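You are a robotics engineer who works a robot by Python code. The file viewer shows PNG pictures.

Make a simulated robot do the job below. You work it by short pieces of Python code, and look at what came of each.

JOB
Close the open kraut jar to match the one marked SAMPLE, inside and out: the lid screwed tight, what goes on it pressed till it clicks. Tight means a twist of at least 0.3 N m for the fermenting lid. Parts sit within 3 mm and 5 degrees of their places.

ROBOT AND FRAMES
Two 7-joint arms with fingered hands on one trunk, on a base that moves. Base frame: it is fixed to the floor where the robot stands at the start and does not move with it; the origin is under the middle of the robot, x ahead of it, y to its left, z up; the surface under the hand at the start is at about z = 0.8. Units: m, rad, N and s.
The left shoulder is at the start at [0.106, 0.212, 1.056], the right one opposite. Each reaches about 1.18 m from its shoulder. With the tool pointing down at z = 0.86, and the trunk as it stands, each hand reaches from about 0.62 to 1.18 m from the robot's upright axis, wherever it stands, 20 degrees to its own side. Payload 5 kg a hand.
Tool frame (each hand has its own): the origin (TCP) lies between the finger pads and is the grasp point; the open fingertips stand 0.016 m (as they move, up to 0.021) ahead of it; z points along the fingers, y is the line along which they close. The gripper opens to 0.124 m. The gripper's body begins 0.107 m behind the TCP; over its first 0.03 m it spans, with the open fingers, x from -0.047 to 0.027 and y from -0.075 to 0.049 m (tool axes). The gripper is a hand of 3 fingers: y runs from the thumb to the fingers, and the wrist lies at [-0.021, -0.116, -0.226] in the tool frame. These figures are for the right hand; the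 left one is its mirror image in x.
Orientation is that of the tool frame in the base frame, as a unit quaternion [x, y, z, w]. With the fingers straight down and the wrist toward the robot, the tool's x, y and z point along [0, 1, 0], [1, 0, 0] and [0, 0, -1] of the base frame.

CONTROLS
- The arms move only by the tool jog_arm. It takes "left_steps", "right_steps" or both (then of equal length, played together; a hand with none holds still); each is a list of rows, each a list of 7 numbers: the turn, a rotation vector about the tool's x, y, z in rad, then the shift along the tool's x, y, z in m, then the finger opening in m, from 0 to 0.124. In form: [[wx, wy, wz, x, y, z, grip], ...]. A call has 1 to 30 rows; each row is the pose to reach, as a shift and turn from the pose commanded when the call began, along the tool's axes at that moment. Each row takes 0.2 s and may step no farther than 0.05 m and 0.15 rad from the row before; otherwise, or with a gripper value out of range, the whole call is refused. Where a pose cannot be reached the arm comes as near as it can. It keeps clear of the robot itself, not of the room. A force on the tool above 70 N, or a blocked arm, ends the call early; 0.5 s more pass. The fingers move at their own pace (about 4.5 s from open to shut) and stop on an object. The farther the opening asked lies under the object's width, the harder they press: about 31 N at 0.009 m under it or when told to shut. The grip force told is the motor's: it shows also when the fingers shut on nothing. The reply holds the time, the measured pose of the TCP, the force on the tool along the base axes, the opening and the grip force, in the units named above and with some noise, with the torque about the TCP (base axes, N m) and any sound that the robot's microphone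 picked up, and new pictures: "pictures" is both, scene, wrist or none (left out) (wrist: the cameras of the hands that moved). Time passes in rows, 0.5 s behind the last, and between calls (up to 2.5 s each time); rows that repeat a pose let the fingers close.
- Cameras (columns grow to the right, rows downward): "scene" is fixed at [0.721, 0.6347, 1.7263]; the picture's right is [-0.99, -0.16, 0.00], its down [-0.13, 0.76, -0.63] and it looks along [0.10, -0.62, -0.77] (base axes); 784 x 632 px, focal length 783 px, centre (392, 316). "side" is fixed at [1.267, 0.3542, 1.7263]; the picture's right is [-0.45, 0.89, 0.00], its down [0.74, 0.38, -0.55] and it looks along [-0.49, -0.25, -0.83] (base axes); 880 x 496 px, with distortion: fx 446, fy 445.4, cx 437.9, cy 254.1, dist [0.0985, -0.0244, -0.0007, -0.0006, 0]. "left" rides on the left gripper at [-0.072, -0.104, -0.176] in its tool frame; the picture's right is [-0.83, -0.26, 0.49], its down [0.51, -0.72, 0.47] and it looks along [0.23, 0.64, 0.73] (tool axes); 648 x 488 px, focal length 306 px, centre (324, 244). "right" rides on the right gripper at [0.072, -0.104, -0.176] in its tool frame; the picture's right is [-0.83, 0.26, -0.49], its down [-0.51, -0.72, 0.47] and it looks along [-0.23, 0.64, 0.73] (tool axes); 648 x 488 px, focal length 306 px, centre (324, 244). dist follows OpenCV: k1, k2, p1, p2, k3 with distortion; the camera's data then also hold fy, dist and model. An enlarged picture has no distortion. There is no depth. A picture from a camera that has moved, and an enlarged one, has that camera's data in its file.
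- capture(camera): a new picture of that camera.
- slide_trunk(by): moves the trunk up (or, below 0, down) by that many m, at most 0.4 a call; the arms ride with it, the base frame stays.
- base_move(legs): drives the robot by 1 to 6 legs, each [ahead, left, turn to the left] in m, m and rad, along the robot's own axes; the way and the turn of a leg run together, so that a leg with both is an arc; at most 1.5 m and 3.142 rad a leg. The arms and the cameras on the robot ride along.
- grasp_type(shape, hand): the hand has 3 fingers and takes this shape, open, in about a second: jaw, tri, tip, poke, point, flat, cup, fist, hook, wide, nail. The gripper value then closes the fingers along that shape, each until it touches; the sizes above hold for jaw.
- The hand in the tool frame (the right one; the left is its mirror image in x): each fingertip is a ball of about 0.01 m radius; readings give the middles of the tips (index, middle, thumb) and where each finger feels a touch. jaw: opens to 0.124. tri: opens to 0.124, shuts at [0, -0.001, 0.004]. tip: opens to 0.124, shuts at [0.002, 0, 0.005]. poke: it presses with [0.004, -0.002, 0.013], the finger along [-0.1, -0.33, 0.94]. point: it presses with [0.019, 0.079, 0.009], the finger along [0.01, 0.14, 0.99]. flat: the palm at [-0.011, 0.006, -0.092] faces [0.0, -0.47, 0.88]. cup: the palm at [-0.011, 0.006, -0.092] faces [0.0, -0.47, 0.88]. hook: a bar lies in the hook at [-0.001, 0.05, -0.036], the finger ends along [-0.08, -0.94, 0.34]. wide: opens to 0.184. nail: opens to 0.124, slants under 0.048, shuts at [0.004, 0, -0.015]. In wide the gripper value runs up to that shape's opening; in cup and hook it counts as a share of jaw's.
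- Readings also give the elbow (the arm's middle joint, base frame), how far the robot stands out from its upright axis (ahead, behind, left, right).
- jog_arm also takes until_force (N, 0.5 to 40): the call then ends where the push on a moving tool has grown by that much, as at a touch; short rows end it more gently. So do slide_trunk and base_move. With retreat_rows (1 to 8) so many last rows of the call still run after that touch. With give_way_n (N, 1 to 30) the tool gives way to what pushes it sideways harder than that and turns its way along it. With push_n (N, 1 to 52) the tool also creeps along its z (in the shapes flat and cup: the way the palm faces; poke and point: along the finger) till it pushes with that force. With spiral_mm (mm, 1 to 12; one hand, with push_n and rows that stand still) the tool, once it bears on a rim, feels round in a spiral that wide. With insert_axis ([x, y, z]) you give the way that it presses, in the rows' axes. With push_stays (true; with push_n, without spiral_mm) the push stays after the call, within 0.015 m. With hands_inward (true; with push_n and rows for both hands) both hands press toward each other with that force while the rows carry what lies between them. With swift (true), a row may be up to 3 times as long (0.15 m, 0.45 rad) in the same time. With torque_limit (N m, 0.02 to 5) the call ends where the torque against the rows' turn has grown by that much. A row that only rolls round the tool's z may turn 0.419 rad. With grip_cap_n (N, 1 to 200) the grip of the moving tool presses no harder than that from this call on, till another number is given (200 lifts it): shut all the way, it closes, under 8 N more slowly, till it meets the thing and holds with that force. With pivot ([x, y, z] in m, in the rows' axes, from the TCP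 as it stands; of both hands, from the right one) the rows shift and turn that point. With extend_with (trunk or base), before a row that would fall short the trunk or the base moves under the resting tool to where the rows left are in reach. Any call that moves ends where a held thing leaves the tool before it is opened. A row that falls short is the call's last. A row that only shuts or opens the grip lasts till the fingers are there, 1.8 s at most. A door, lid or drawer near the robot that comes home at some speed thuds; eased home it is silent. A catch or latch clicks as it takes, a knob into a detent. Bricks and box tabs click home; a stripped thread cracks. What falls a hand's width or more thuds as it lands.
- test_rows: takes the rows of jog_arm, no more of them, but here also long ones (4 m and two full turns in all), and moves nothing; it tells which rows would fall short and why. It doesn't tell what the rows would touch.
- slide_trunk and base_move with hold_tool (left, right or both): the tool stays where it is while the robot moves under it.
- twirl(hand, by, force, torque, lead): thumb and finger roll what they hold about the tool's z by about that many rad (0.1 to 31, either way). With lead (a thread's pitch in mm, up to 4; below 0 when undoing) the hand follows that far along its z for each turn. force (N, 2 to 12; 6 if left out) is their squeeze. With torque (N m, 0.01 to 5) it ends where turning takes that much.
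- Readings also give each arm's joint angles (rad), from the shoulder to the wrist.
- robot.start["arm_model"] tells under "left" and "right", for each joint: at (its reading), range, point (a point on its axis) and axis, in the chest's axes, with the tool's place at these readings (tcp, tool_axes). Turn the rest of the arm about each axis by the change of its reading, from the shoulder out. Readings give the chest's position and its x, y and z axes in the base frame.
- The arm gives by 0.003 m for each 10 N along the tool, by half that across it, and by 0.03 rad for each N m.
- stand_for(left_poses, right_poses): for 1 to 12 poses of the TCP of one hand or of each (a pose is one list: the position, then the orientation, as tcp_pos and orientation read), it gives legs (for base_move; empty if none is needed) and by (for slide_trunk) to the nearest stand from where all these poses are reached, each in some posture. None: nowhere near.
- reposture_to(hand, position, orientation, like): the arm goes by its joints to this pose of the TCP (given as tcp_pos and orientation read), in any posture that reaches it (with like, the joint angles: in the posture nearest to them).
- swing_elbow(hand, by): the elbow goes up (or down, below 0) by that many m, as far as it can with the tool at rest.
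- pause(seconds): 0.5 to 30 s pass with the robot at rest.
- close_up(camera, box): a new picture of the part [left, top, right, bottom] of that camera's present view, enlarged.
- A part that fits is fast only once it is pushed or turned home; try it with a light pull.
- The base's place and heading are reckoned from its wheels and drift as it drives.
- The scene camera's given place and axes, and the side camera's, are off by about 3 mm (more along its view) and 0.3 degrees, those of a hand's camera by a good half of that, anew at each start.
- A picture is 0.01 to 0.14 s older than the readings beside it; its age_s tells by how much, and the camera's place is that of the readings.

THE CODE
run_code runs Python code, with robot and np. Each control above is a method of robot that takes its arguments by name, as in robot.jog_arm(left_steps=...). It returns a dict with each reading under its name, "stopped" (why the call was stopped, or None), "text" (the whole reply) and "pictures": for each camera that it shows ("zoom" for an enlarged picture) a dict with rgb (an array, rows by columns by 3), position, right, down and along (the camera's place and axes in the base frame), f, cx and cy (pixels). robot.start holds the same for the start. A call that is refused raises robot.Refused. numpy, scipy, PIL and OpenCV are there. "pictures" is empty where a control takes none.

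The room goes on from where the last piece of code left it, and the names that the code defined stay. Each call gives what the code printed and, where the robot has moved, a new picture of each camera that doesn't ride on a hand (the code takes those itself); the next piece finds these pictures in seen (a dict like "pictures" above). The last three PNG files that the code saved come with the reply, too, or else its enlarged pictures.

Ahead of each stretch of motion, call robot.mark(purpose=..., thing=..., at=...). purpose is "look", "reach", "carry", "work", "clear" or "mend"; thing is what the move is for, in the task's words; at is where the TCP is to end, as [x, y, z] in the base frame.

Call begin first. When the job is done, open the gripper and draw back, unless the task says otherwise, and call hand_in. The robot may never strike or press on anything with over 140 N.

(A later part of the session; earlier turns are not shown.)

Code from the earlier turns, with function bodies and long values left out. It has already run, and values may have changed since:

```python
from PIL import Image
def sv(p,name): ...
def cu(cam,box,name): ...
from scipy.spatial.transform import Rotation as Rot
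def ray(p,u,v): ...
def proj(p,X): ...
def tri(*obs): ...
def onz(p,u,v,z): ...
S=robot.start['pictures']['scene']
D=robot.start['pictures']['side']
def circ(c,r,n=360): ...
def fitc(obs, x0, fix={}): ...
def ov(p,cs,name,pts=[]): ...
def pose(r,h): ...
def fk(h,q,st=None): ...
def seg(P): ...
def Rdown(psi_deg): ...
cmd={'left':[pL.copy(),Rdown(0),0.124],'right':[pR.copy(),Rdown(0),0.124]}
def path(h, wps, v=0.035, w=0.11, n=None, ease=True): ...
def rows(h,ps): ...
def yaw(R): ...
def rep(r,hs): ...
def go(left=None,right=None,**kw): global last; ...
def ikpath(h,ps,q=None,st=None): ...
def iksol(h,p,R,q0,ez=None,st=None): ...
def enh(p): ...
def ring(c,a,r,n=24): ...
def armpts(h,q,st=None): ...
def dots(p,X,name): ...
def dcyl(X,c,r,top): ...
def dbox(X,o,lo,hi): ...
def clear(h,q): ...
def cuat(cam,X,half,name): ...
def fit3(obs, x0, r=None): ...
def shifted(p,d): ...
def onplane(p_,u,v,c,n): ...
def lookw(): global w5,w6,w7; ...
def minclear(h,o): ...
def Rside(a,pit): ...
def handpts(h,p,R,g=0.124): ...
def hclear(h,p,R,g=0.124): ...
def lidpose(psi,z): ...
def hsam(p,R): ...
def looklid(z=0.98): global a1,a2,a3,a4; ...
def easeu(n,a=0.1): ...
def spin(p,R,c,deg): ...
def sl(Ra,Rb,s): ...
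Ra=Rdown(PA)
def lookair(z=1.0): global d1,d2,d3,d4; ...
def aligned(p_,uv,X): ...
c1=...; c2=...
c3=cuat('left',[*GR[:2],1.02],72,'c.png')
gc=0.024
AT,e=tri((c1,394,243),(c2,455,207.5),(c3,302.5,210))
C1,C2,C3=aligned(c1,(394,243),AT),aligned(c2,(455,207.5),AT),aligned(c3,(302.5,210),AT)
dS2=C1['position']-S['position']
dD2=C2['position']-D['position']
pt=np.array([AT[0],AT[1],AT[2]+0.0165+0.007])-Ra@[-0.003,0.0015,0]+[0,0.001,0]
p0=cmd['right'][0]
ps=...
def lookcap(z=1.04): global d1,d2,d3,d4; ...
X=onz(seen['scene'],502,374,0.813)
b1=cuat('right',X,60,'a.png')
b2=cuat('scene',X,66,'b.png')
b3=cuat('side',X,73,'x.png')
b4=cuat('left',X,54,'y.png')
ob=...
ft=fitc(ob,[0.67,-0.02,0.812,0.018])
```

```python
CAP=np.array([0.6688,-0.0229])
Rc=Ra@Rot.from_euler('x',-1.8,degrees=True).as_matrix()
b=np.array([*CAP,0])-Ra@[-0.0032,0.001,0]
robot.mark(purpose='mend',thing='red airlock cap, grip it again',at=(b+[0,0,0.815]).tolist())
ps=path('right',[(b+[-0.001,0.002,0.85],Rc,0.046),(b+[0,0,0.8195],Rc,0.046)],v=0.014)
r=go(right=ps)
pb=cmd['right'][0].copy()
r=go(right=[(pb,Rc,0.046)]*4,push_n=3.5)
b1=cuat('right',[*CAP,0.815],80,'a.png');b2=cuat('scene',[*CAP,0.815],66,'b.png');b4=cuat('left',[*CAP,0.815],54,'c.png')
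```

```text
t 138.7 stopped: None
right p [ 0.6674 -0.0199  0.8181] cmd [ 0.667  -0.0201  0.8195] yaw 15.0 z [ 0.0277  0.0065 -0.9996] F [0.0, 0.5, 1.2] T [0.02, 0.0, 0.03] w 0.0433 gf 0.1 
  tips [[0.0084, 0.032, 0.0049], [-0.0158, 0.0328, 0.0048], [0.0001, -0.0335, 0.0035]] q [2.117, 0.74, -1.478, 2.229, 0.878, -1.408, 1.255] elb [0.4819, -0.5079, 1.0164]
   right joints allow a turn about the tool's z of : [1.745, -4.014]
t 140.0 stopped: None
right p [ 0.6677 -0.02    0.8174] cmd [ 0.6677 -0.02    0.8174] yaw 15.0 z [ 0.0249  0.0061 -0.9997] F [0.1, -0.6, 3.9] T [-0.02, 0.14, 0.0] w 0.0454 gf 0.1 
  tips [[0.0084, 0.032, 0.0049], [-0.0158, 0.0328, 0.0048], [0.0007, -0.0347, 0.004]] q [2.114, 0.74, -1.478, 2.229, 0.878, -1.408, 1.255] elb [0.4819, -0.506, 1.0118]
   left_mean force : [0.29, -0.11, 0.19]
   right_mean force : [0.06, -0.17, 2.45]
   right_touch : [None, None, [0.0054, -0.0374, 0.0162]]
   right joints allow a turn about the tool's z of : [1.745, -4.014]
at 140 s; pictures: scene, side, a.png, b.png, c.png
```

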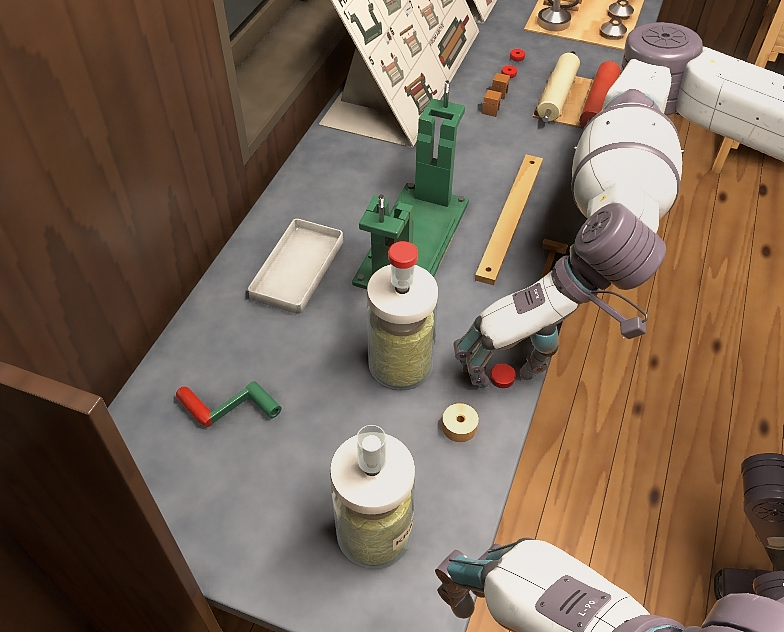

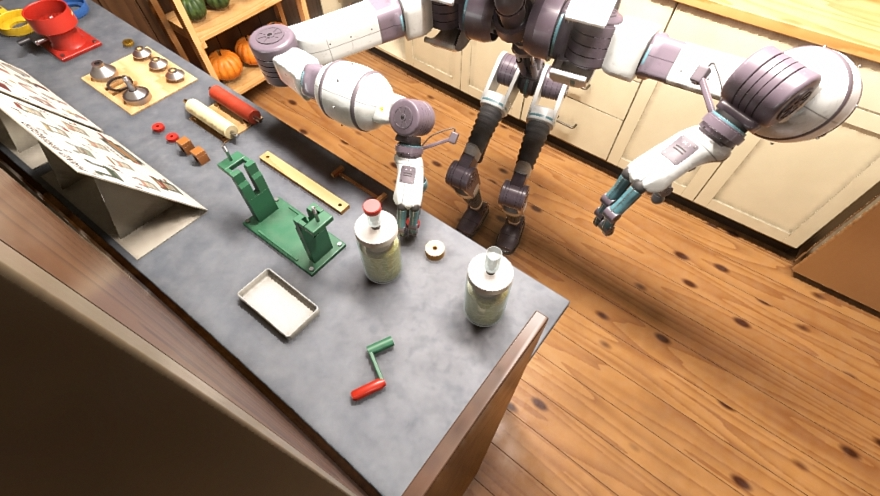

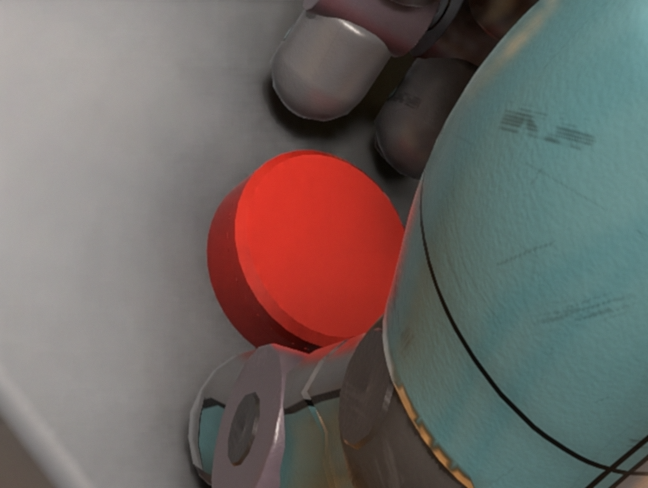

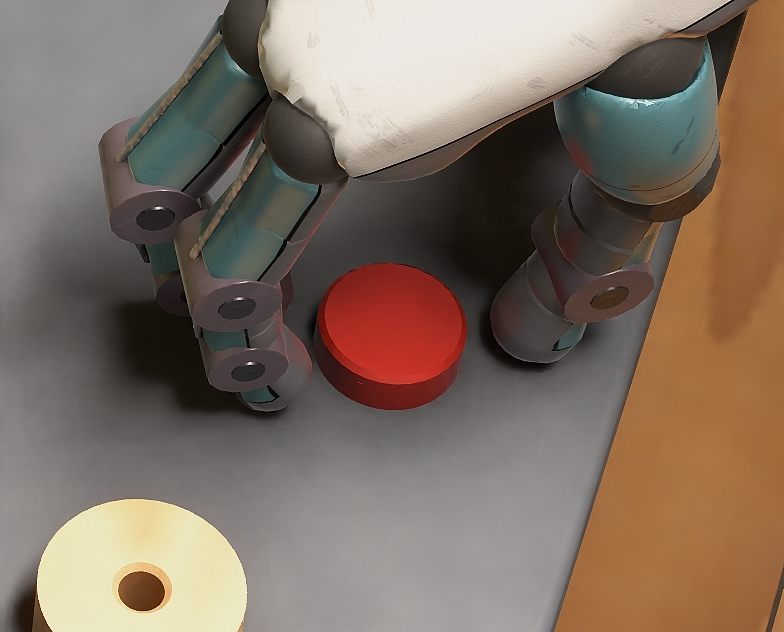

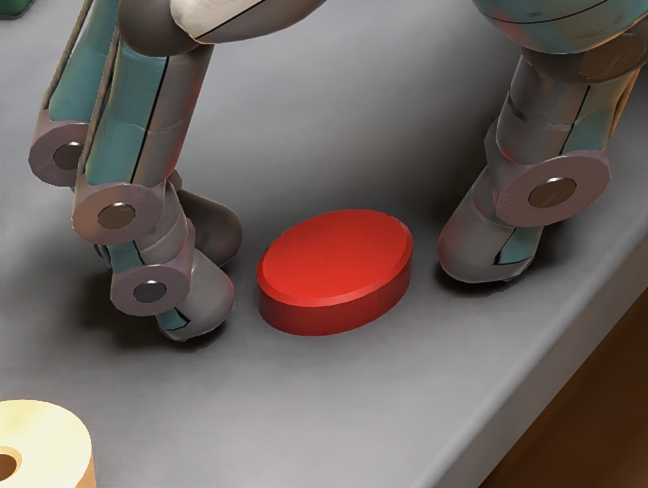

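```python
cmd['right']=[np.array([pb[0],pb[1],0.8158]),Rc,0.046]
r=go(right=path('right',[([CAP[0]-0.002,CAP[1]-0.002,0.842],Ra,0.046)],v=0.012))
r=robot.grasp_type(shape='nail',hand='right');last=r;rep(r,['right'])
p0=cmd['right'][0]
r=go(right=[(p0,Ra,0.046)])
if r['right_gripper_width']>0.052: r=go(right=[(p0-[0,0,0.001*i],Ra,0.046) for i in range(1,6)])
def lookc():
    global b1,b2,b4
    b1=cuat('right',[*CAP,0.825],80,'a.png');b2=cuat('scene',[*CAP,0.825],66,'b.png');b4=cuat('left',[*CAP,0.825],54,'c.png')
lookc()
```

```text
t 140.9 stopped: None
right p [ 0.6676 -0.0253  0.8418] cmd [ 0.6668 -0.0249  0.842 ] yaw 15.0 z [-0.0028 -0.0004 -1.    ] F [-0.2, -0.2, -1.2] T [0.04, 0.01, -0.01] w 0.0457 gf 0.0 
  tips [[0.0084, 0.032, 0.0049], [-0.0158, 0.0328, 0.0048], [0.0007, -0.0347, 0.004]] q [2.143, 0.744, -1.442, 2.218, 0.963, -1.433, 1.222] elb [0.4804, -0.5091, 1.0286]
   right joints allow a turn about the tool's z of : [1.745, -4.014]
t 141.8 stopped: None
right p [ 0.6677 -0.0254  0.8418] cmd [ 0.6668 -0.0249  0.842 ] yaw 15.0 z [-0.0028 -0.0004 -1.    ] F [-0.2, -0.4, 0.1] T [-0.01, 0.0, 0.0] w 0.1126 gf 0.1 
  tips [[0.0002, 0.0664, 0.0038], [-0.0129, -0.0049, -0.0538], [0.0001, -0.071, 0.0026]] q [2.143, 0.744, -1.442, 2.218, 0.962, -1.433, 1.222] elb [0.4804, -0.5091, 1.0286]
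t 143.6 stopped: None
right p [ 0.6677 -0.0255  0.8417] cmd [ 0.6668 -0.0249  0.842 ] yaw 15.0 z [-0.0028 -0.0004 -1.    ] F [0.7, 0.2, 0.1] T [0.01, -0.02, -0.02] w 0.0503 gf 16.1 
  tips [[0.0036, 0.0331, -0.0121], [-0.0128, -0.0035, -0.0576], [0.0018, -0.033, -0.015]] q [2.143, 0.744, -1.442, 2.218, 0.962, -1.433, 1.222] elb [0.4804, -0.5091, 1.0286]
   left_mean force : [0.06, 0.1, 0.28]
   right_mean force : [-0.03, -0.15, 0.28]
   right joints allow a turn about the tool's z of : [1.745, -4.014]
at 144 s; pictures: scene, side, a.png, b.png, c.png
```

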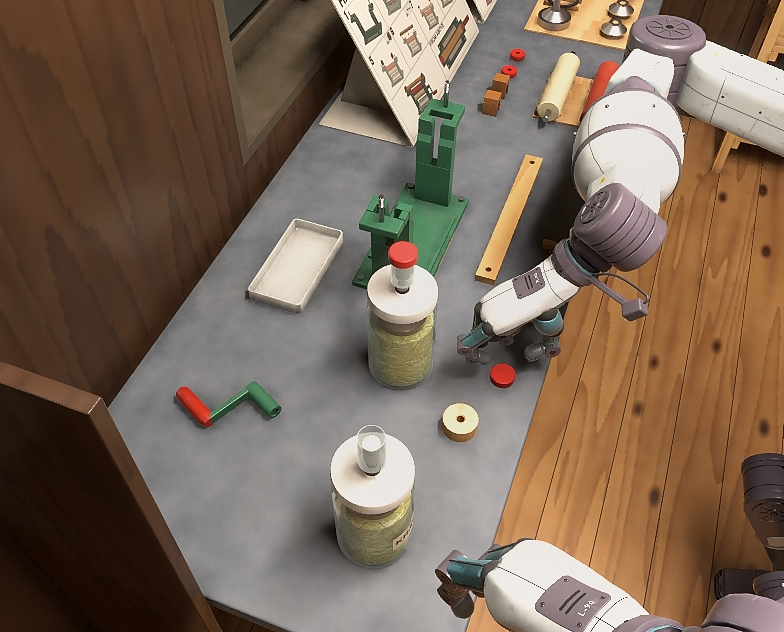

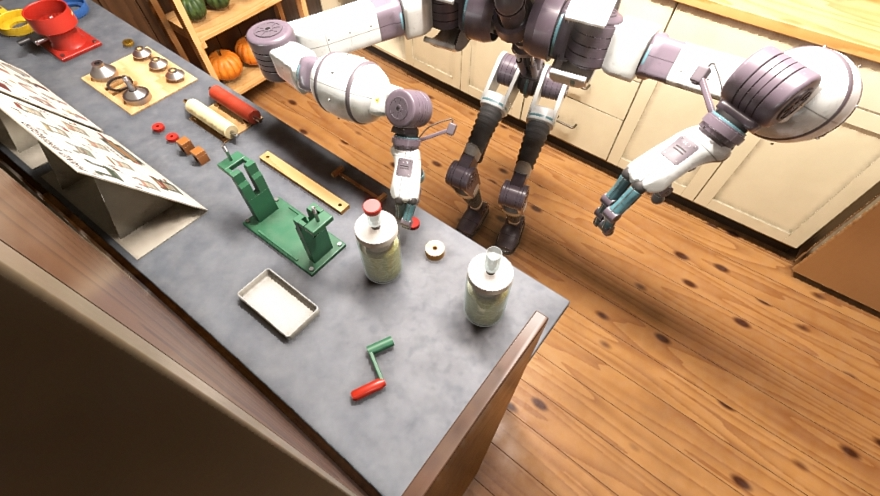

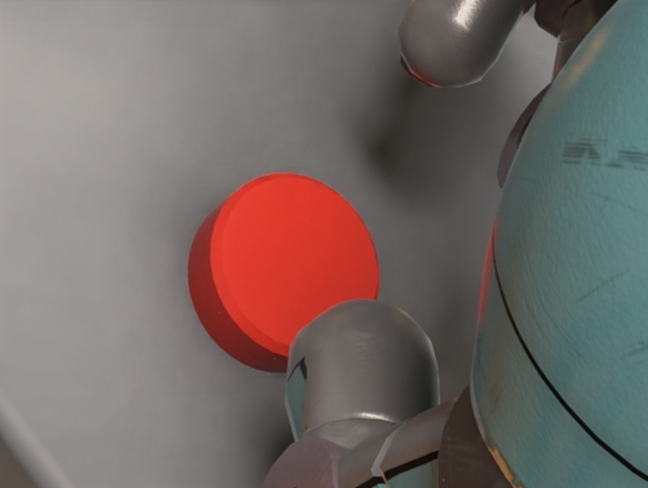

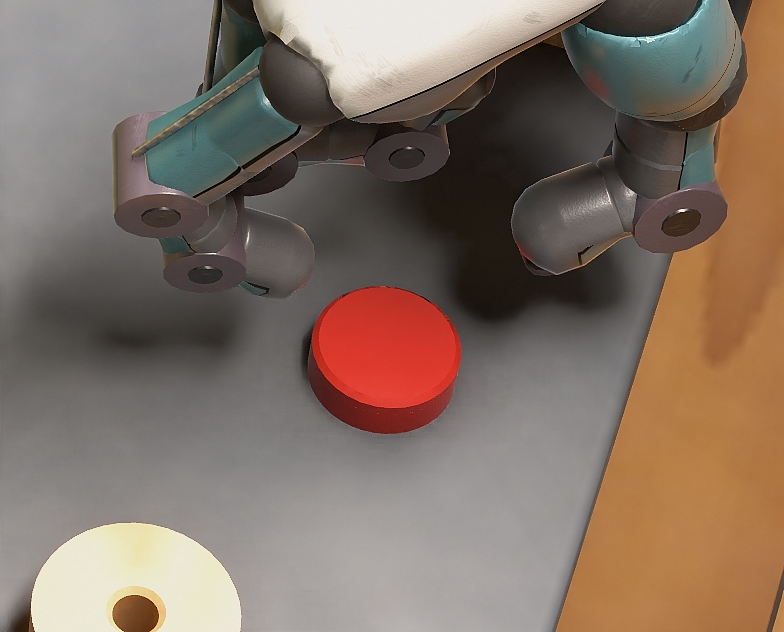

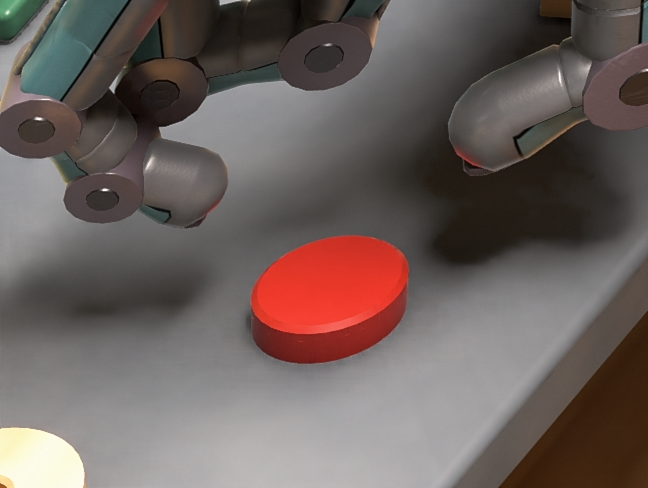

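```python
r=go(right=path('right',[([0.669,-0.0253,0.802],Ra,0.046)],v=0.011))
pb=cmd['right'][0].copy()
r=go(right=[(pb,Ra,0.046)]*4,push_n=3)
CAPz=0.815
lookc()
```

```text
t 145.2 stopped: None
right p [ 0.6697 -0.0256  0.8017] cmd [ 0.669  -0.0253  0.802 ] yaw 15.0 z [-0.0028 -0.0004 -1.    ] F [-0.1, -0.7, -1.1] T [0.0, 0.01, -0.02] w 0.0454 gf 0.0 
  tips [[0.0032, 0.0326, -0.0134], [-0.0129, -0.0043, -0.0571], [0.0033, -0.0336, -0.017]] q [2.094, 0.747, -1.487, 2.21, 0.887, -1.393, 1.236] elb [0.4774, -0.5133, 1.007]
   right joints allow a turn about the tool's z of : [1.745, -4.014]
t 146.3 stopped: None
right p [ 0.6685 -0.0256  0.7965] cmd [ 0.6685 -0.0256  0.7965] yaw 15.0 z [-0.0028 -0.0004 -1.    ] F [-0.7, 0.0, -0.2] T [0.03, 0.02, -0.01] w 0.0454 gf 0.1 
  tips [[0.0032, 0.0326, -0.0134], [-0.0129, -0.0043, -0.0571], [0.0033, -0.0336, -0.017]] q [2.087, 0.747, -1.489, 2.208, 0.876, -1.388, 1.236] elb [0.4797, -0.5095, 1.0051]
   left_mean force : [-0.14, 0.09, 0.05]
   right_mean force : [-0.05, -0.11, -0.04]
   right joints allow a turn about the tool's z of : [1.745, -4.014]
at 146 s; pictures: scene, side, a.png, b.png, c.png
```

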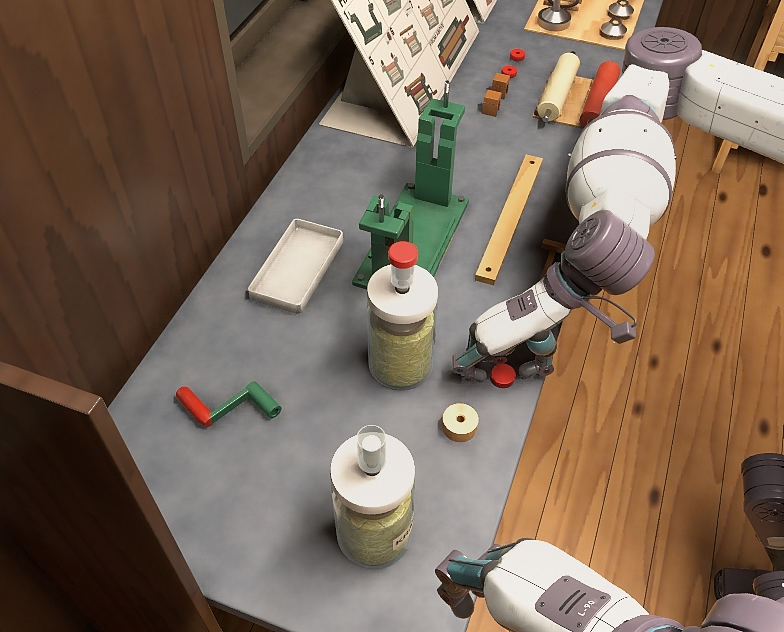

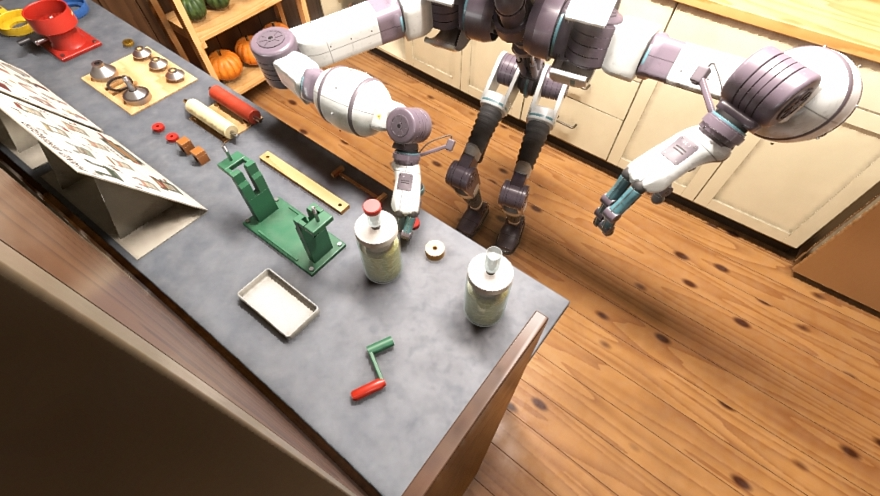

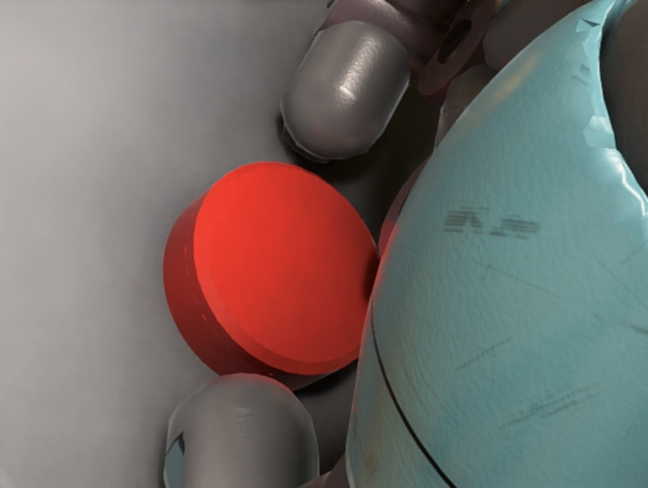

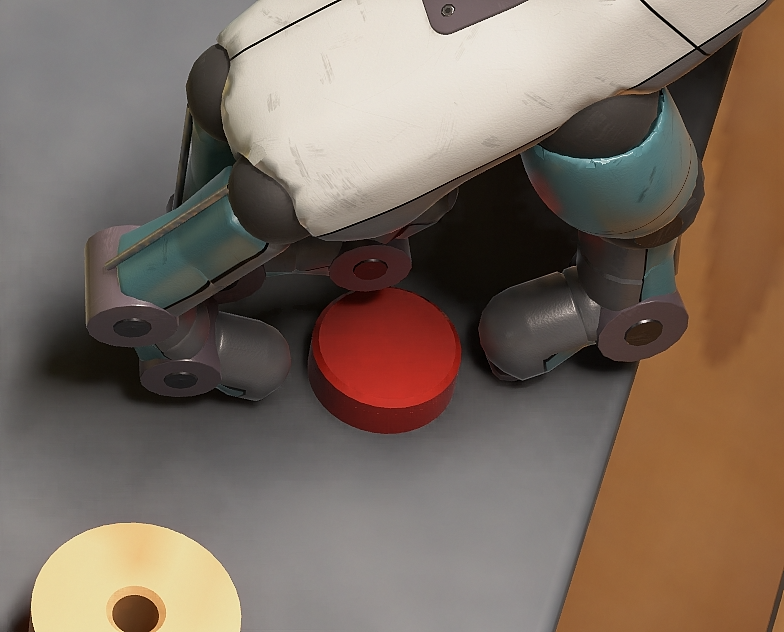

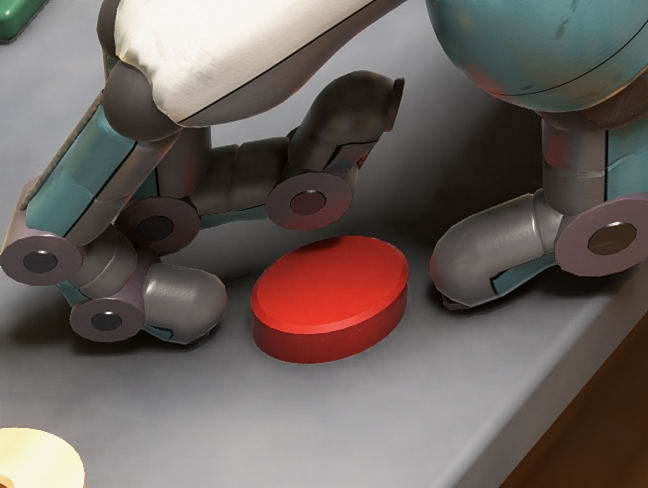

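```python
cmd['right']=[np.array([pb[0],pb[1],0.7967]),Ra,0.046];p0=cmd['right'][0]
Rc=Ra@Rot.from_euler('x',-2.5,degrees=True).as_matrix()
pb=p0+Ra[:,1]*0.0007
r=go(right=[(pb,Rc,0.046)]*5,push_n=3.5)
lookc()
```

```text
t 147.5 stopped: None
right p [ 0.6714 -0.0258  0.7957] cmd [ 0.6714 -0.0258  0.7957] yaw 15.0 z [ 0.0401  0.0095 -0.9992] F [-1.2, -0.7, 4.6] T [-0.04, 0.13, 0.0] w 0.0457 gf 0.1 
  tips [[0.0032, 0.0326, -0.0134], [-0.0129, -0.0043, -0.0571], [0.0033, -0.0336, -0.017]] q [2.073, 0.756, -1.494, 2.231, 0.813, -1.381, 1.257] elb [0.4744, -0.5144, 0.998]
   left_mean force : [-0.26, 0.06, 0.02]
   right_mean force : [-0.62, -0.13, 3.45]
   right_touch : [None, None, [0.0032, -0.0337, -0.006]]
   right joints allow a turn about the tool's z of : [1.745, -4.014]
at 148 s; pictures: scene, side, a.png, b.png, c.png
```

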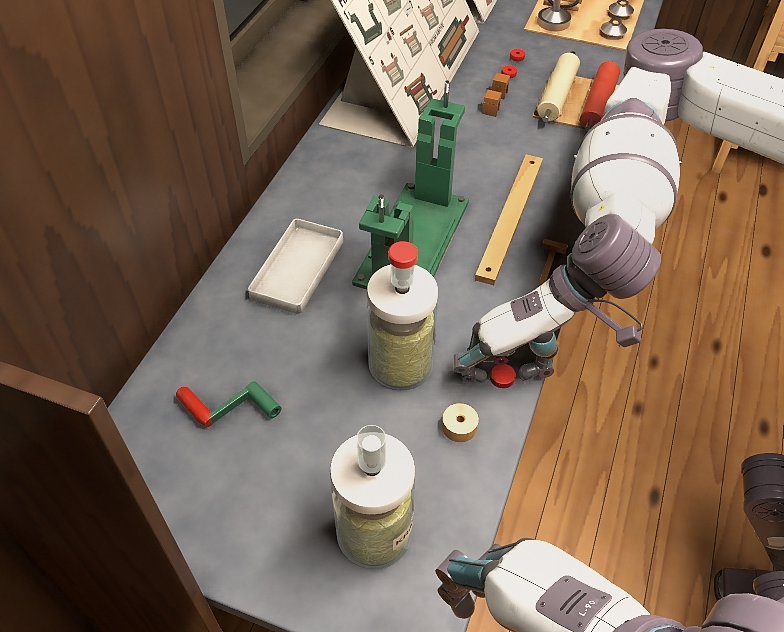

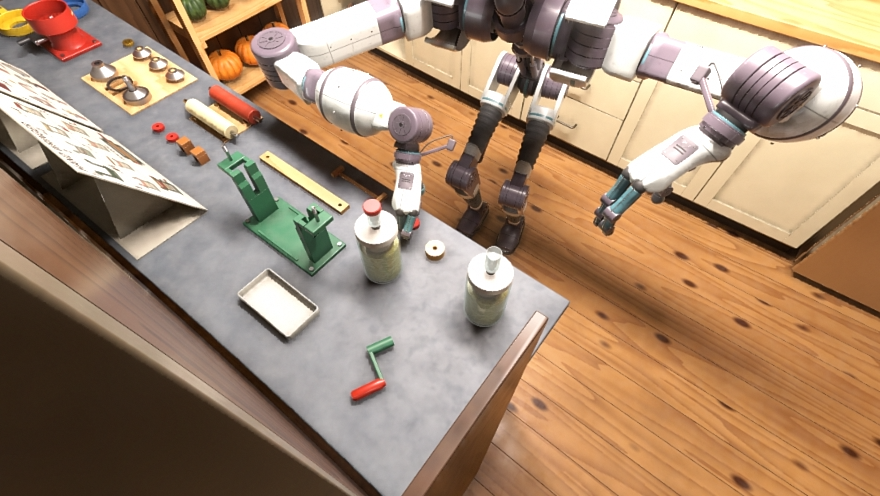

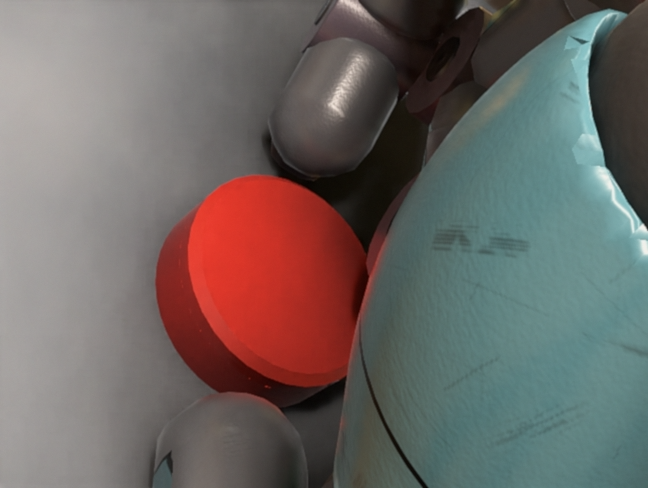

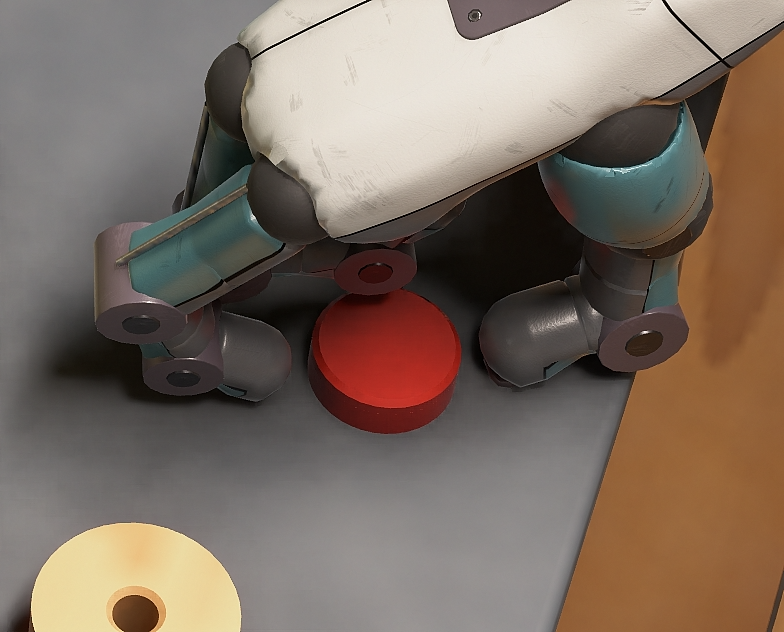

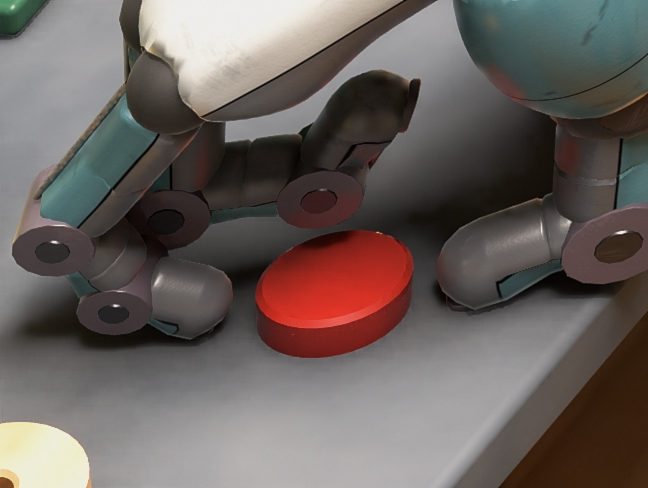

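```python
cmd['right']=[np.array([pb[0],pb[1],0.7945]),Rc,0.046];pb=cmd['right'][0].copy()
r=go(right=[(pb,Rc,0.0)]*4,push_n=3,grip_cap_n=5)
lookc()
```

```text
t 149.4 stopped: None
right p [ 0.6701 -0.0264  0.7949] cmd [ 0.6701 -0.0264  0.7949] yaw 15.0 z [ 0.0401  0.0096 -0.9991] F [-1.0, -0.1, 3.2] T [-0.02, 0.07, 0.0] w 0.0298 gf 5.2 
  tips [[0.0051, 0.0239, -0.0135], [-0.0136, -0.0041, -0.0682], [0.003, -0.0265, -0.0154]] q [2.073, 0.756, -1.494, 2.234, 0.813, -1.382, 1.257] elb [0.4744, -0.5144, 0.998]
   left_mean force : [0.18, -0.15, 0.22]
   right_mean force : [-0.85, -0.35, 2.94]
   right_touch : [[0.0051, 0.0168, -0.0144], None, [0.003, -0.0224, -0.0117]]
   right joints allow a turn about the tool's z of : [1.745, -4.014]
at 149 s; pictures: scene, side, a.png, b.png, c.png
```

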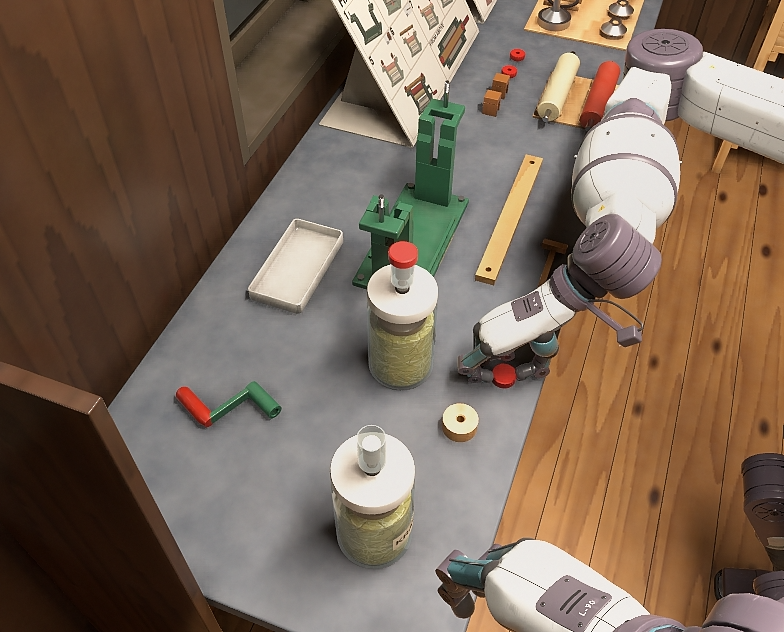

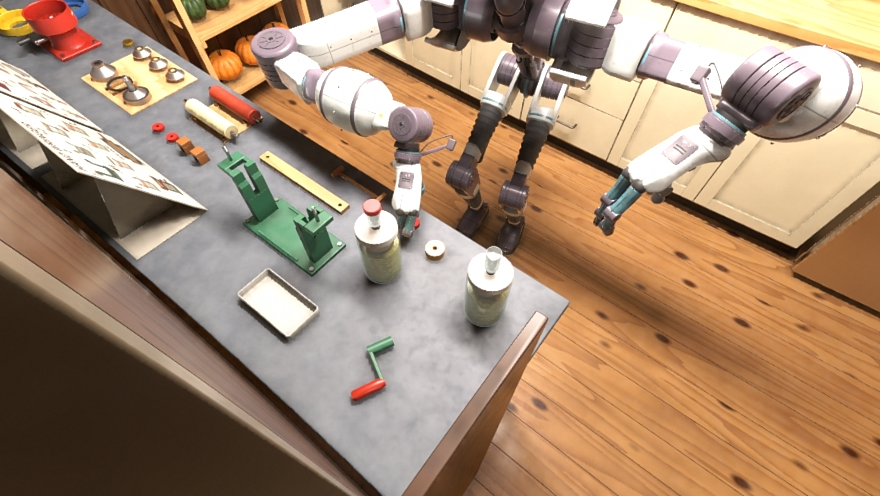

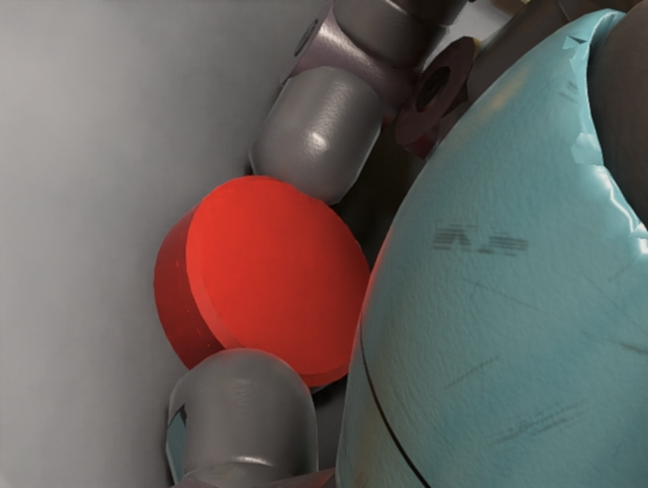

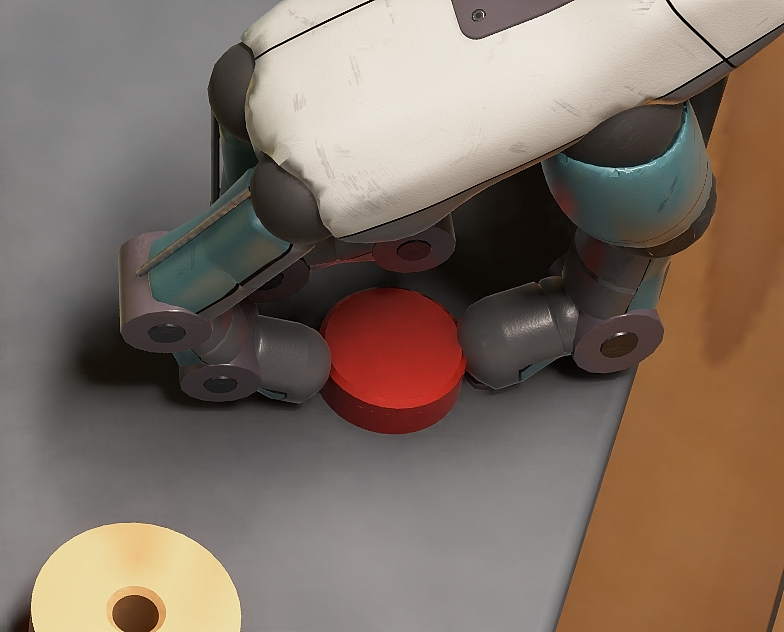

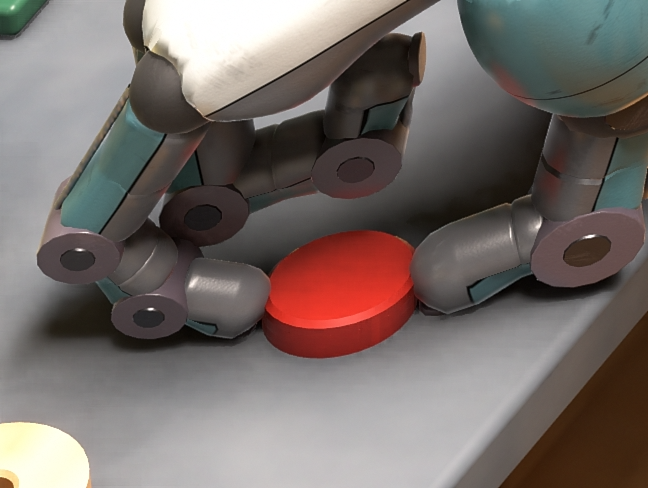

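```python
cmd['right']=[np.array([pb[0],pb[1],0.7942]),Rc,0.0];p0=cmd['right'][0].copy()
robot.mark(purpose='carry',thing='red cap onto the airlock',at=[float(AT[0]),float(AT[1]-0.003),1.022])
r=go(right=[(p0+[0,0,d],Rc,0.0) for d in (0.003,0.008,0.014)])
lookc()
```

```text
t 150.4 stopped: None
right p [ 0.6707 -0.0258  0.8082] cmd [ 0.6697 -0.0251  0.8082] yaw 15.0 z [ 0.0433  0.0071 -0.999 ] F [-0.2, 0.5, 0.0] T [0.02, -0.04, 0.04] w 0.0295 gf 5.1 
  tips [[0.0051, 0.0239, -0.0135], [-0.0131, -0.0033, -0.0694], [0.003, -0.0265, -0.0154]] q [2.086, 0.756, -1.478, 2.234, 0.834, -1.395, 1.25] elb [0.4768, -0.5136, 1.005]
   right_touch : [[0.0045, 0.0176, -0.014], None, [0.0024, -0.0179, -0.0171]]
   right joints allow a turn about the tool's z of : [1.745, -4.014]
at 150 s; pictures: scene, side, a.png, b.png, c.png
```

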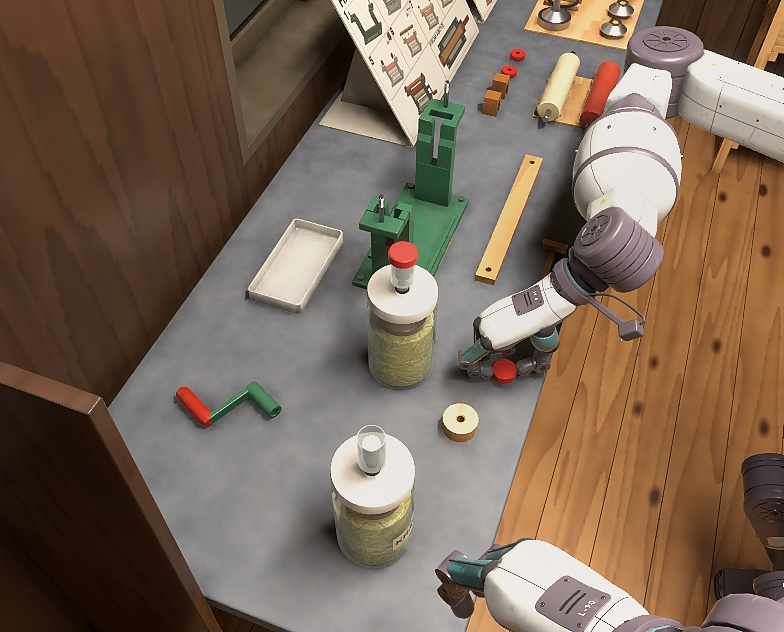

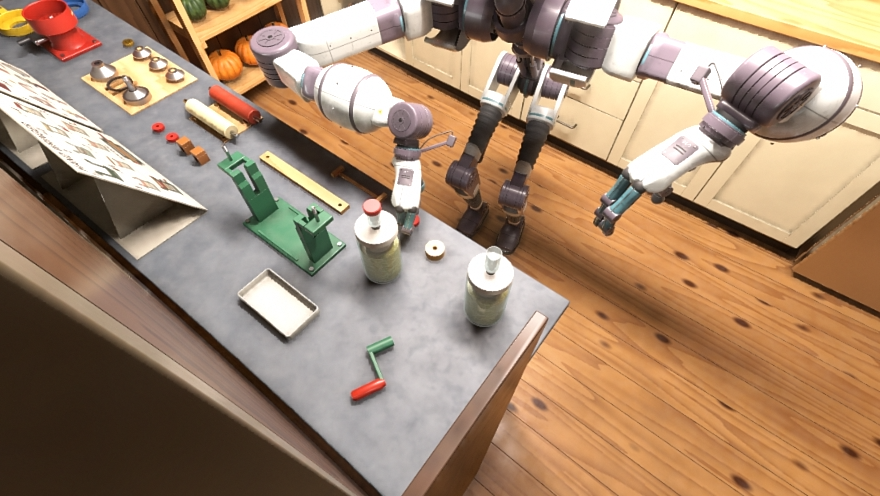

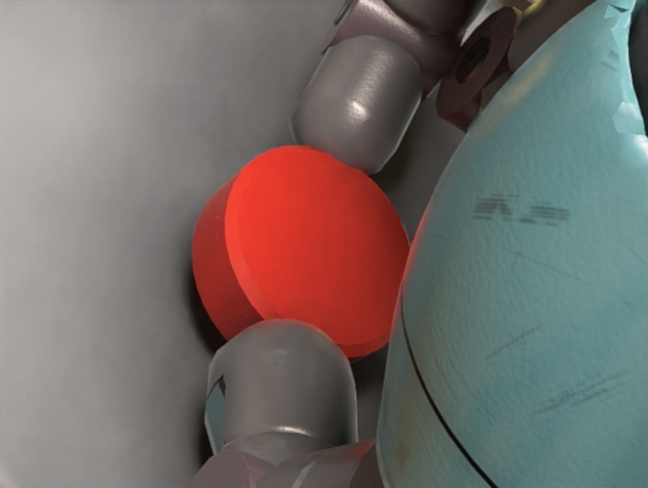

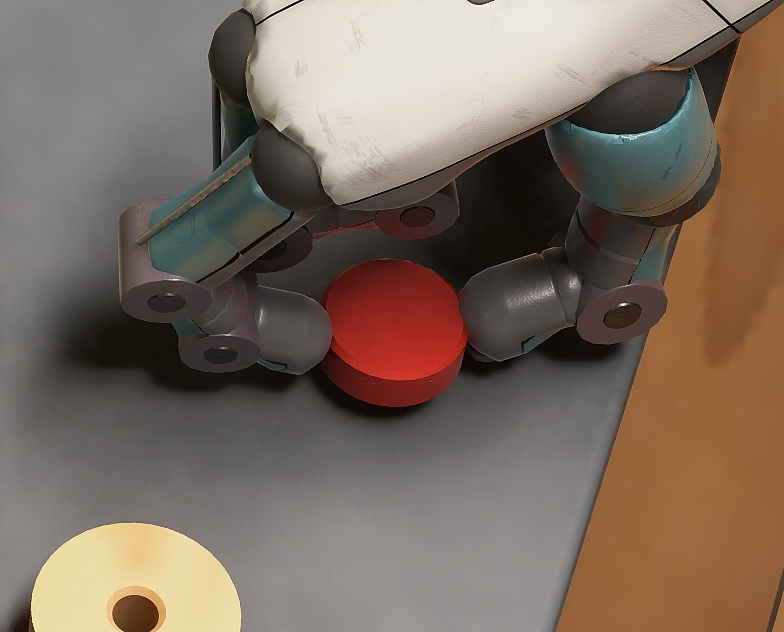

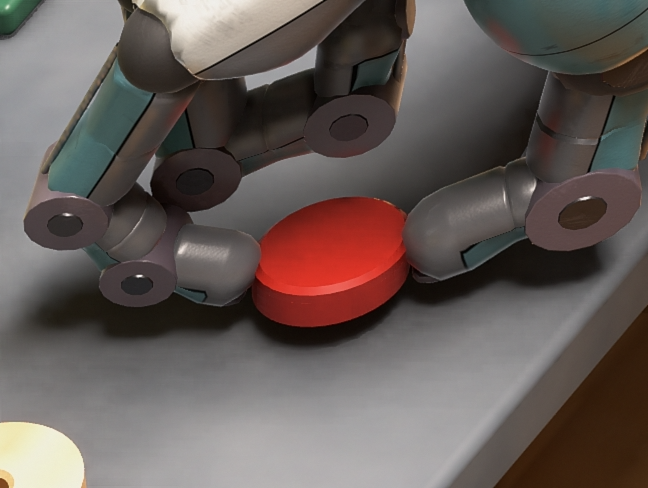

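```python
pt=np.array([0.8087,0.236,1.036]);p0=cmd['right'][0]
ps=path('right',[(p0+[0,0.003,0.04],Rc,0.0),([0.685,0.06,0.97],Rc,0.0),([0.755,0.17,1.055],Rc,0.0),(pt+[-0.005,-0.007,0.016],Rc,0.0),(pt,Rc,0.0)],v=0.022)
print(len(ps),min(hclear('right',x[0],x[1],0.07)['sample'] for x in ps))
r=go(right=ps)
lookcap(1.045)
```

```text
24 0.021
t 155.4 stopped: None
right p [0.8097 0.2358 1.0354] cmd [0.8087 0.236  1.036 ] yaw 15.0 z [ 0.0433  0.0071 -0.999 ] F [-0.3, -0.6, -0.1] T [0.0, 0.0, 0.0] w 0.0295 gf 5.3 
  tips [[0.0051, 0.0239, -0.0135], [-0.0131, -0.0033, -0.0694], [0.003, -0.0265, -0.0154]] q [2.407, 0.11, -1.365, 1.45, 1.11, -1.487, 1.065] elb [0.5759, -0.2309, 1.1466]
   right_touch : [[0.005, 0.0172, -0.0138], None, [0.0028, -0.0178, -0.0156]]
   right joints allow a turn about the tool's z of : [1.745, -2.269]
at 155 s; pictures: scene, side, a.png, b.png, c.png
```

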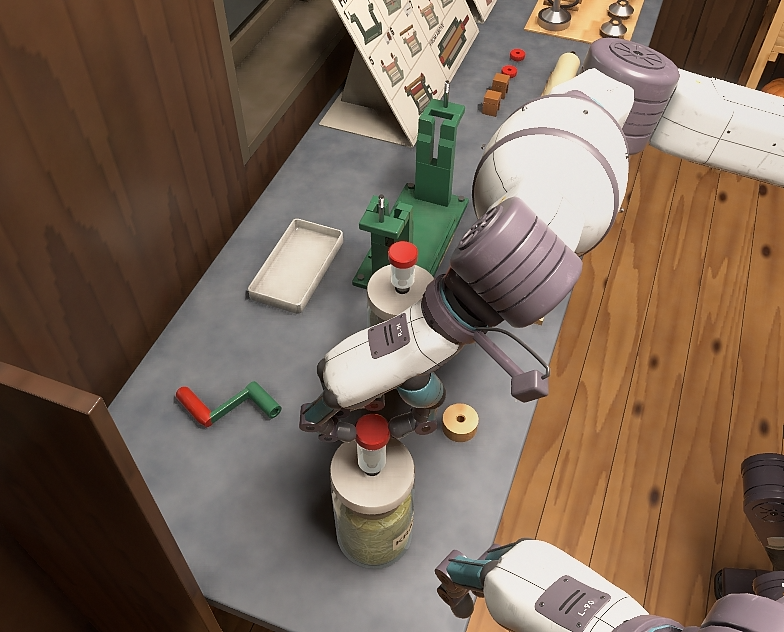

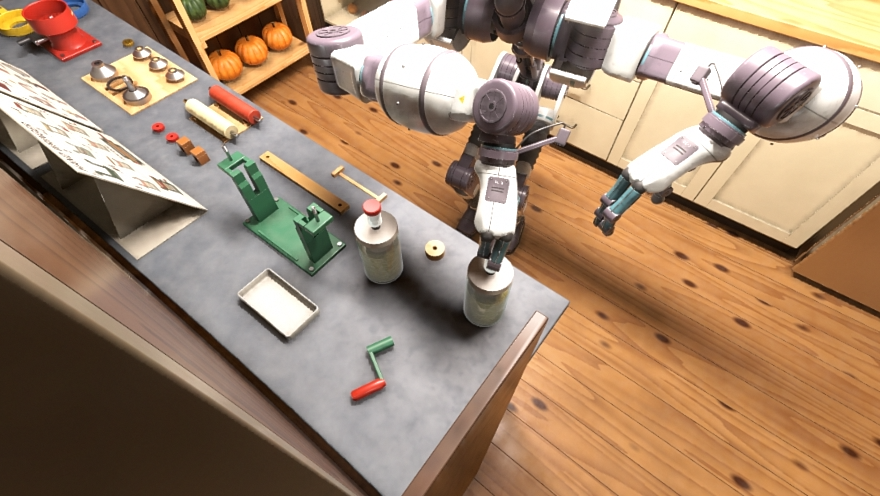

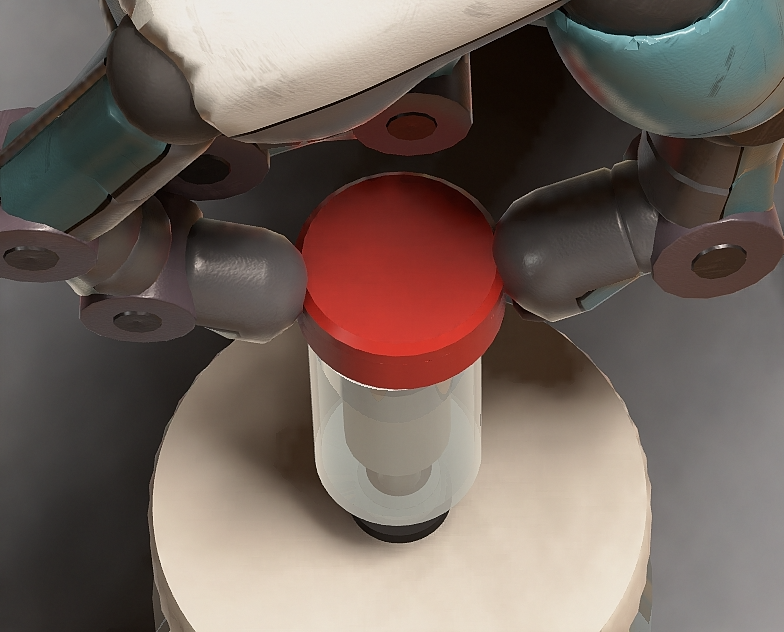

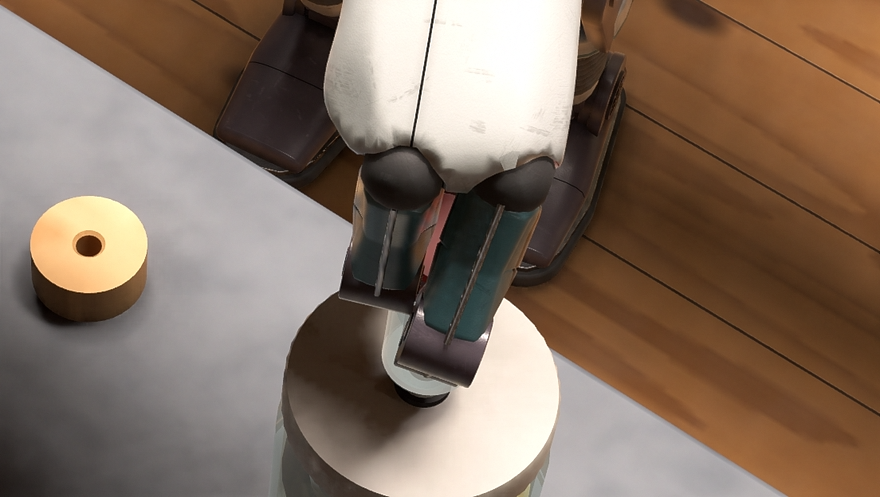

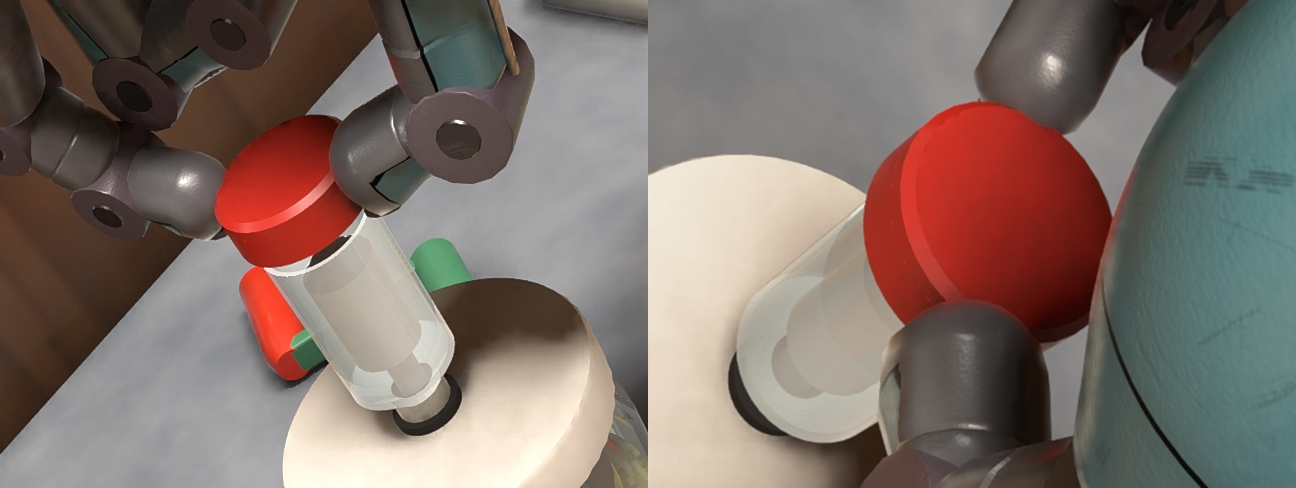

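```python
GRc,e=tri((C1,399.5,417.5),(C2,434.5,317.5),(C3,396,355.5));print(GRc,e)
lt=fitc([(C1,[(153,430),(646,430),(225,277),(575,277),(400,211)]),(C2,[(297,315),(573,330),(440,440),(350,228)]),(C3,[(276,410),(340,475),(470,252),(534,310),(470,420)])],[*GRc,0.045]);print(lt)
def align_lid(p_,pts):
    c=fitc([(p_,pts)],lt[0],fix={2:lt[0][2],3:lt[0][3]});print('  lid fit',c);return shifted(p_,np.r_[lt[0][:2]-c[0][:2],0])
A3=align_lid(d3,[(283,460),(310,390),(500,278),(570,305),(588,350),(540,440),(450,286)])
A4=align_lid(d4,[(0,175),(90,154),(160,165),(215,192),(235,470)])
print(proj(A3,GRc),proj(A3,AT))
oc=[(d1,[(404,171),(404,356),(330,198),(478,198),(330,329),(478,330)]),(A3,[(216,205),(250,234),(320,114),(255,139),(300,216)]),(A4,[(253,190),(270,132),(330,102),(463,215),(430,330),(290,293),(420,146)])]
f=fit3(oc,[*AT[:2],1.052,0.018]);print(f,f[0][:3]-AT)
print(fitc(oc,[*AT[:2],1.052,0.018]))
for o in oc: print(fitc([o],[*AT[:2],1.052,0.018],fix={2:f[0][2]}))
```

```text
[0.8078 0.238  0.972 ] [np.float64(0.5), np.float64(0.7), np.float64(0.2)]
(array([0.8078, 0.2384, 0.9708, 0.0446]), 0.65)
  lid fit (array([0.8093, 0.2373, 0.9708, 0.0446]), 1.61)
  lid fit (array([0.805 , 0.2493, 0.9708, 0.0446]), 5.27)
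[[425.0003 401.3775]] [[314.0262 227.6552]]
(array([ 0.8098,  0.2326,  1.0492, -0.2284,  0.2784,  0.0166]), 3.89) [ 0.0027 -0.0056  0.0143]
(array([0.8124, 0.2315, 1.0471, 0.0189]), 4.47)
(array([0.8054, 0.2362, 1.0492, 0.0179]), 0.16)
(array([0.8098, 0.2354, 1.0492, 0.0188]), 0.61)
(array([0.8148, 0.2262, 1.0492, 0.0184]), 0.19)
at 155 s; pictures: none, as the robot has not moved
```

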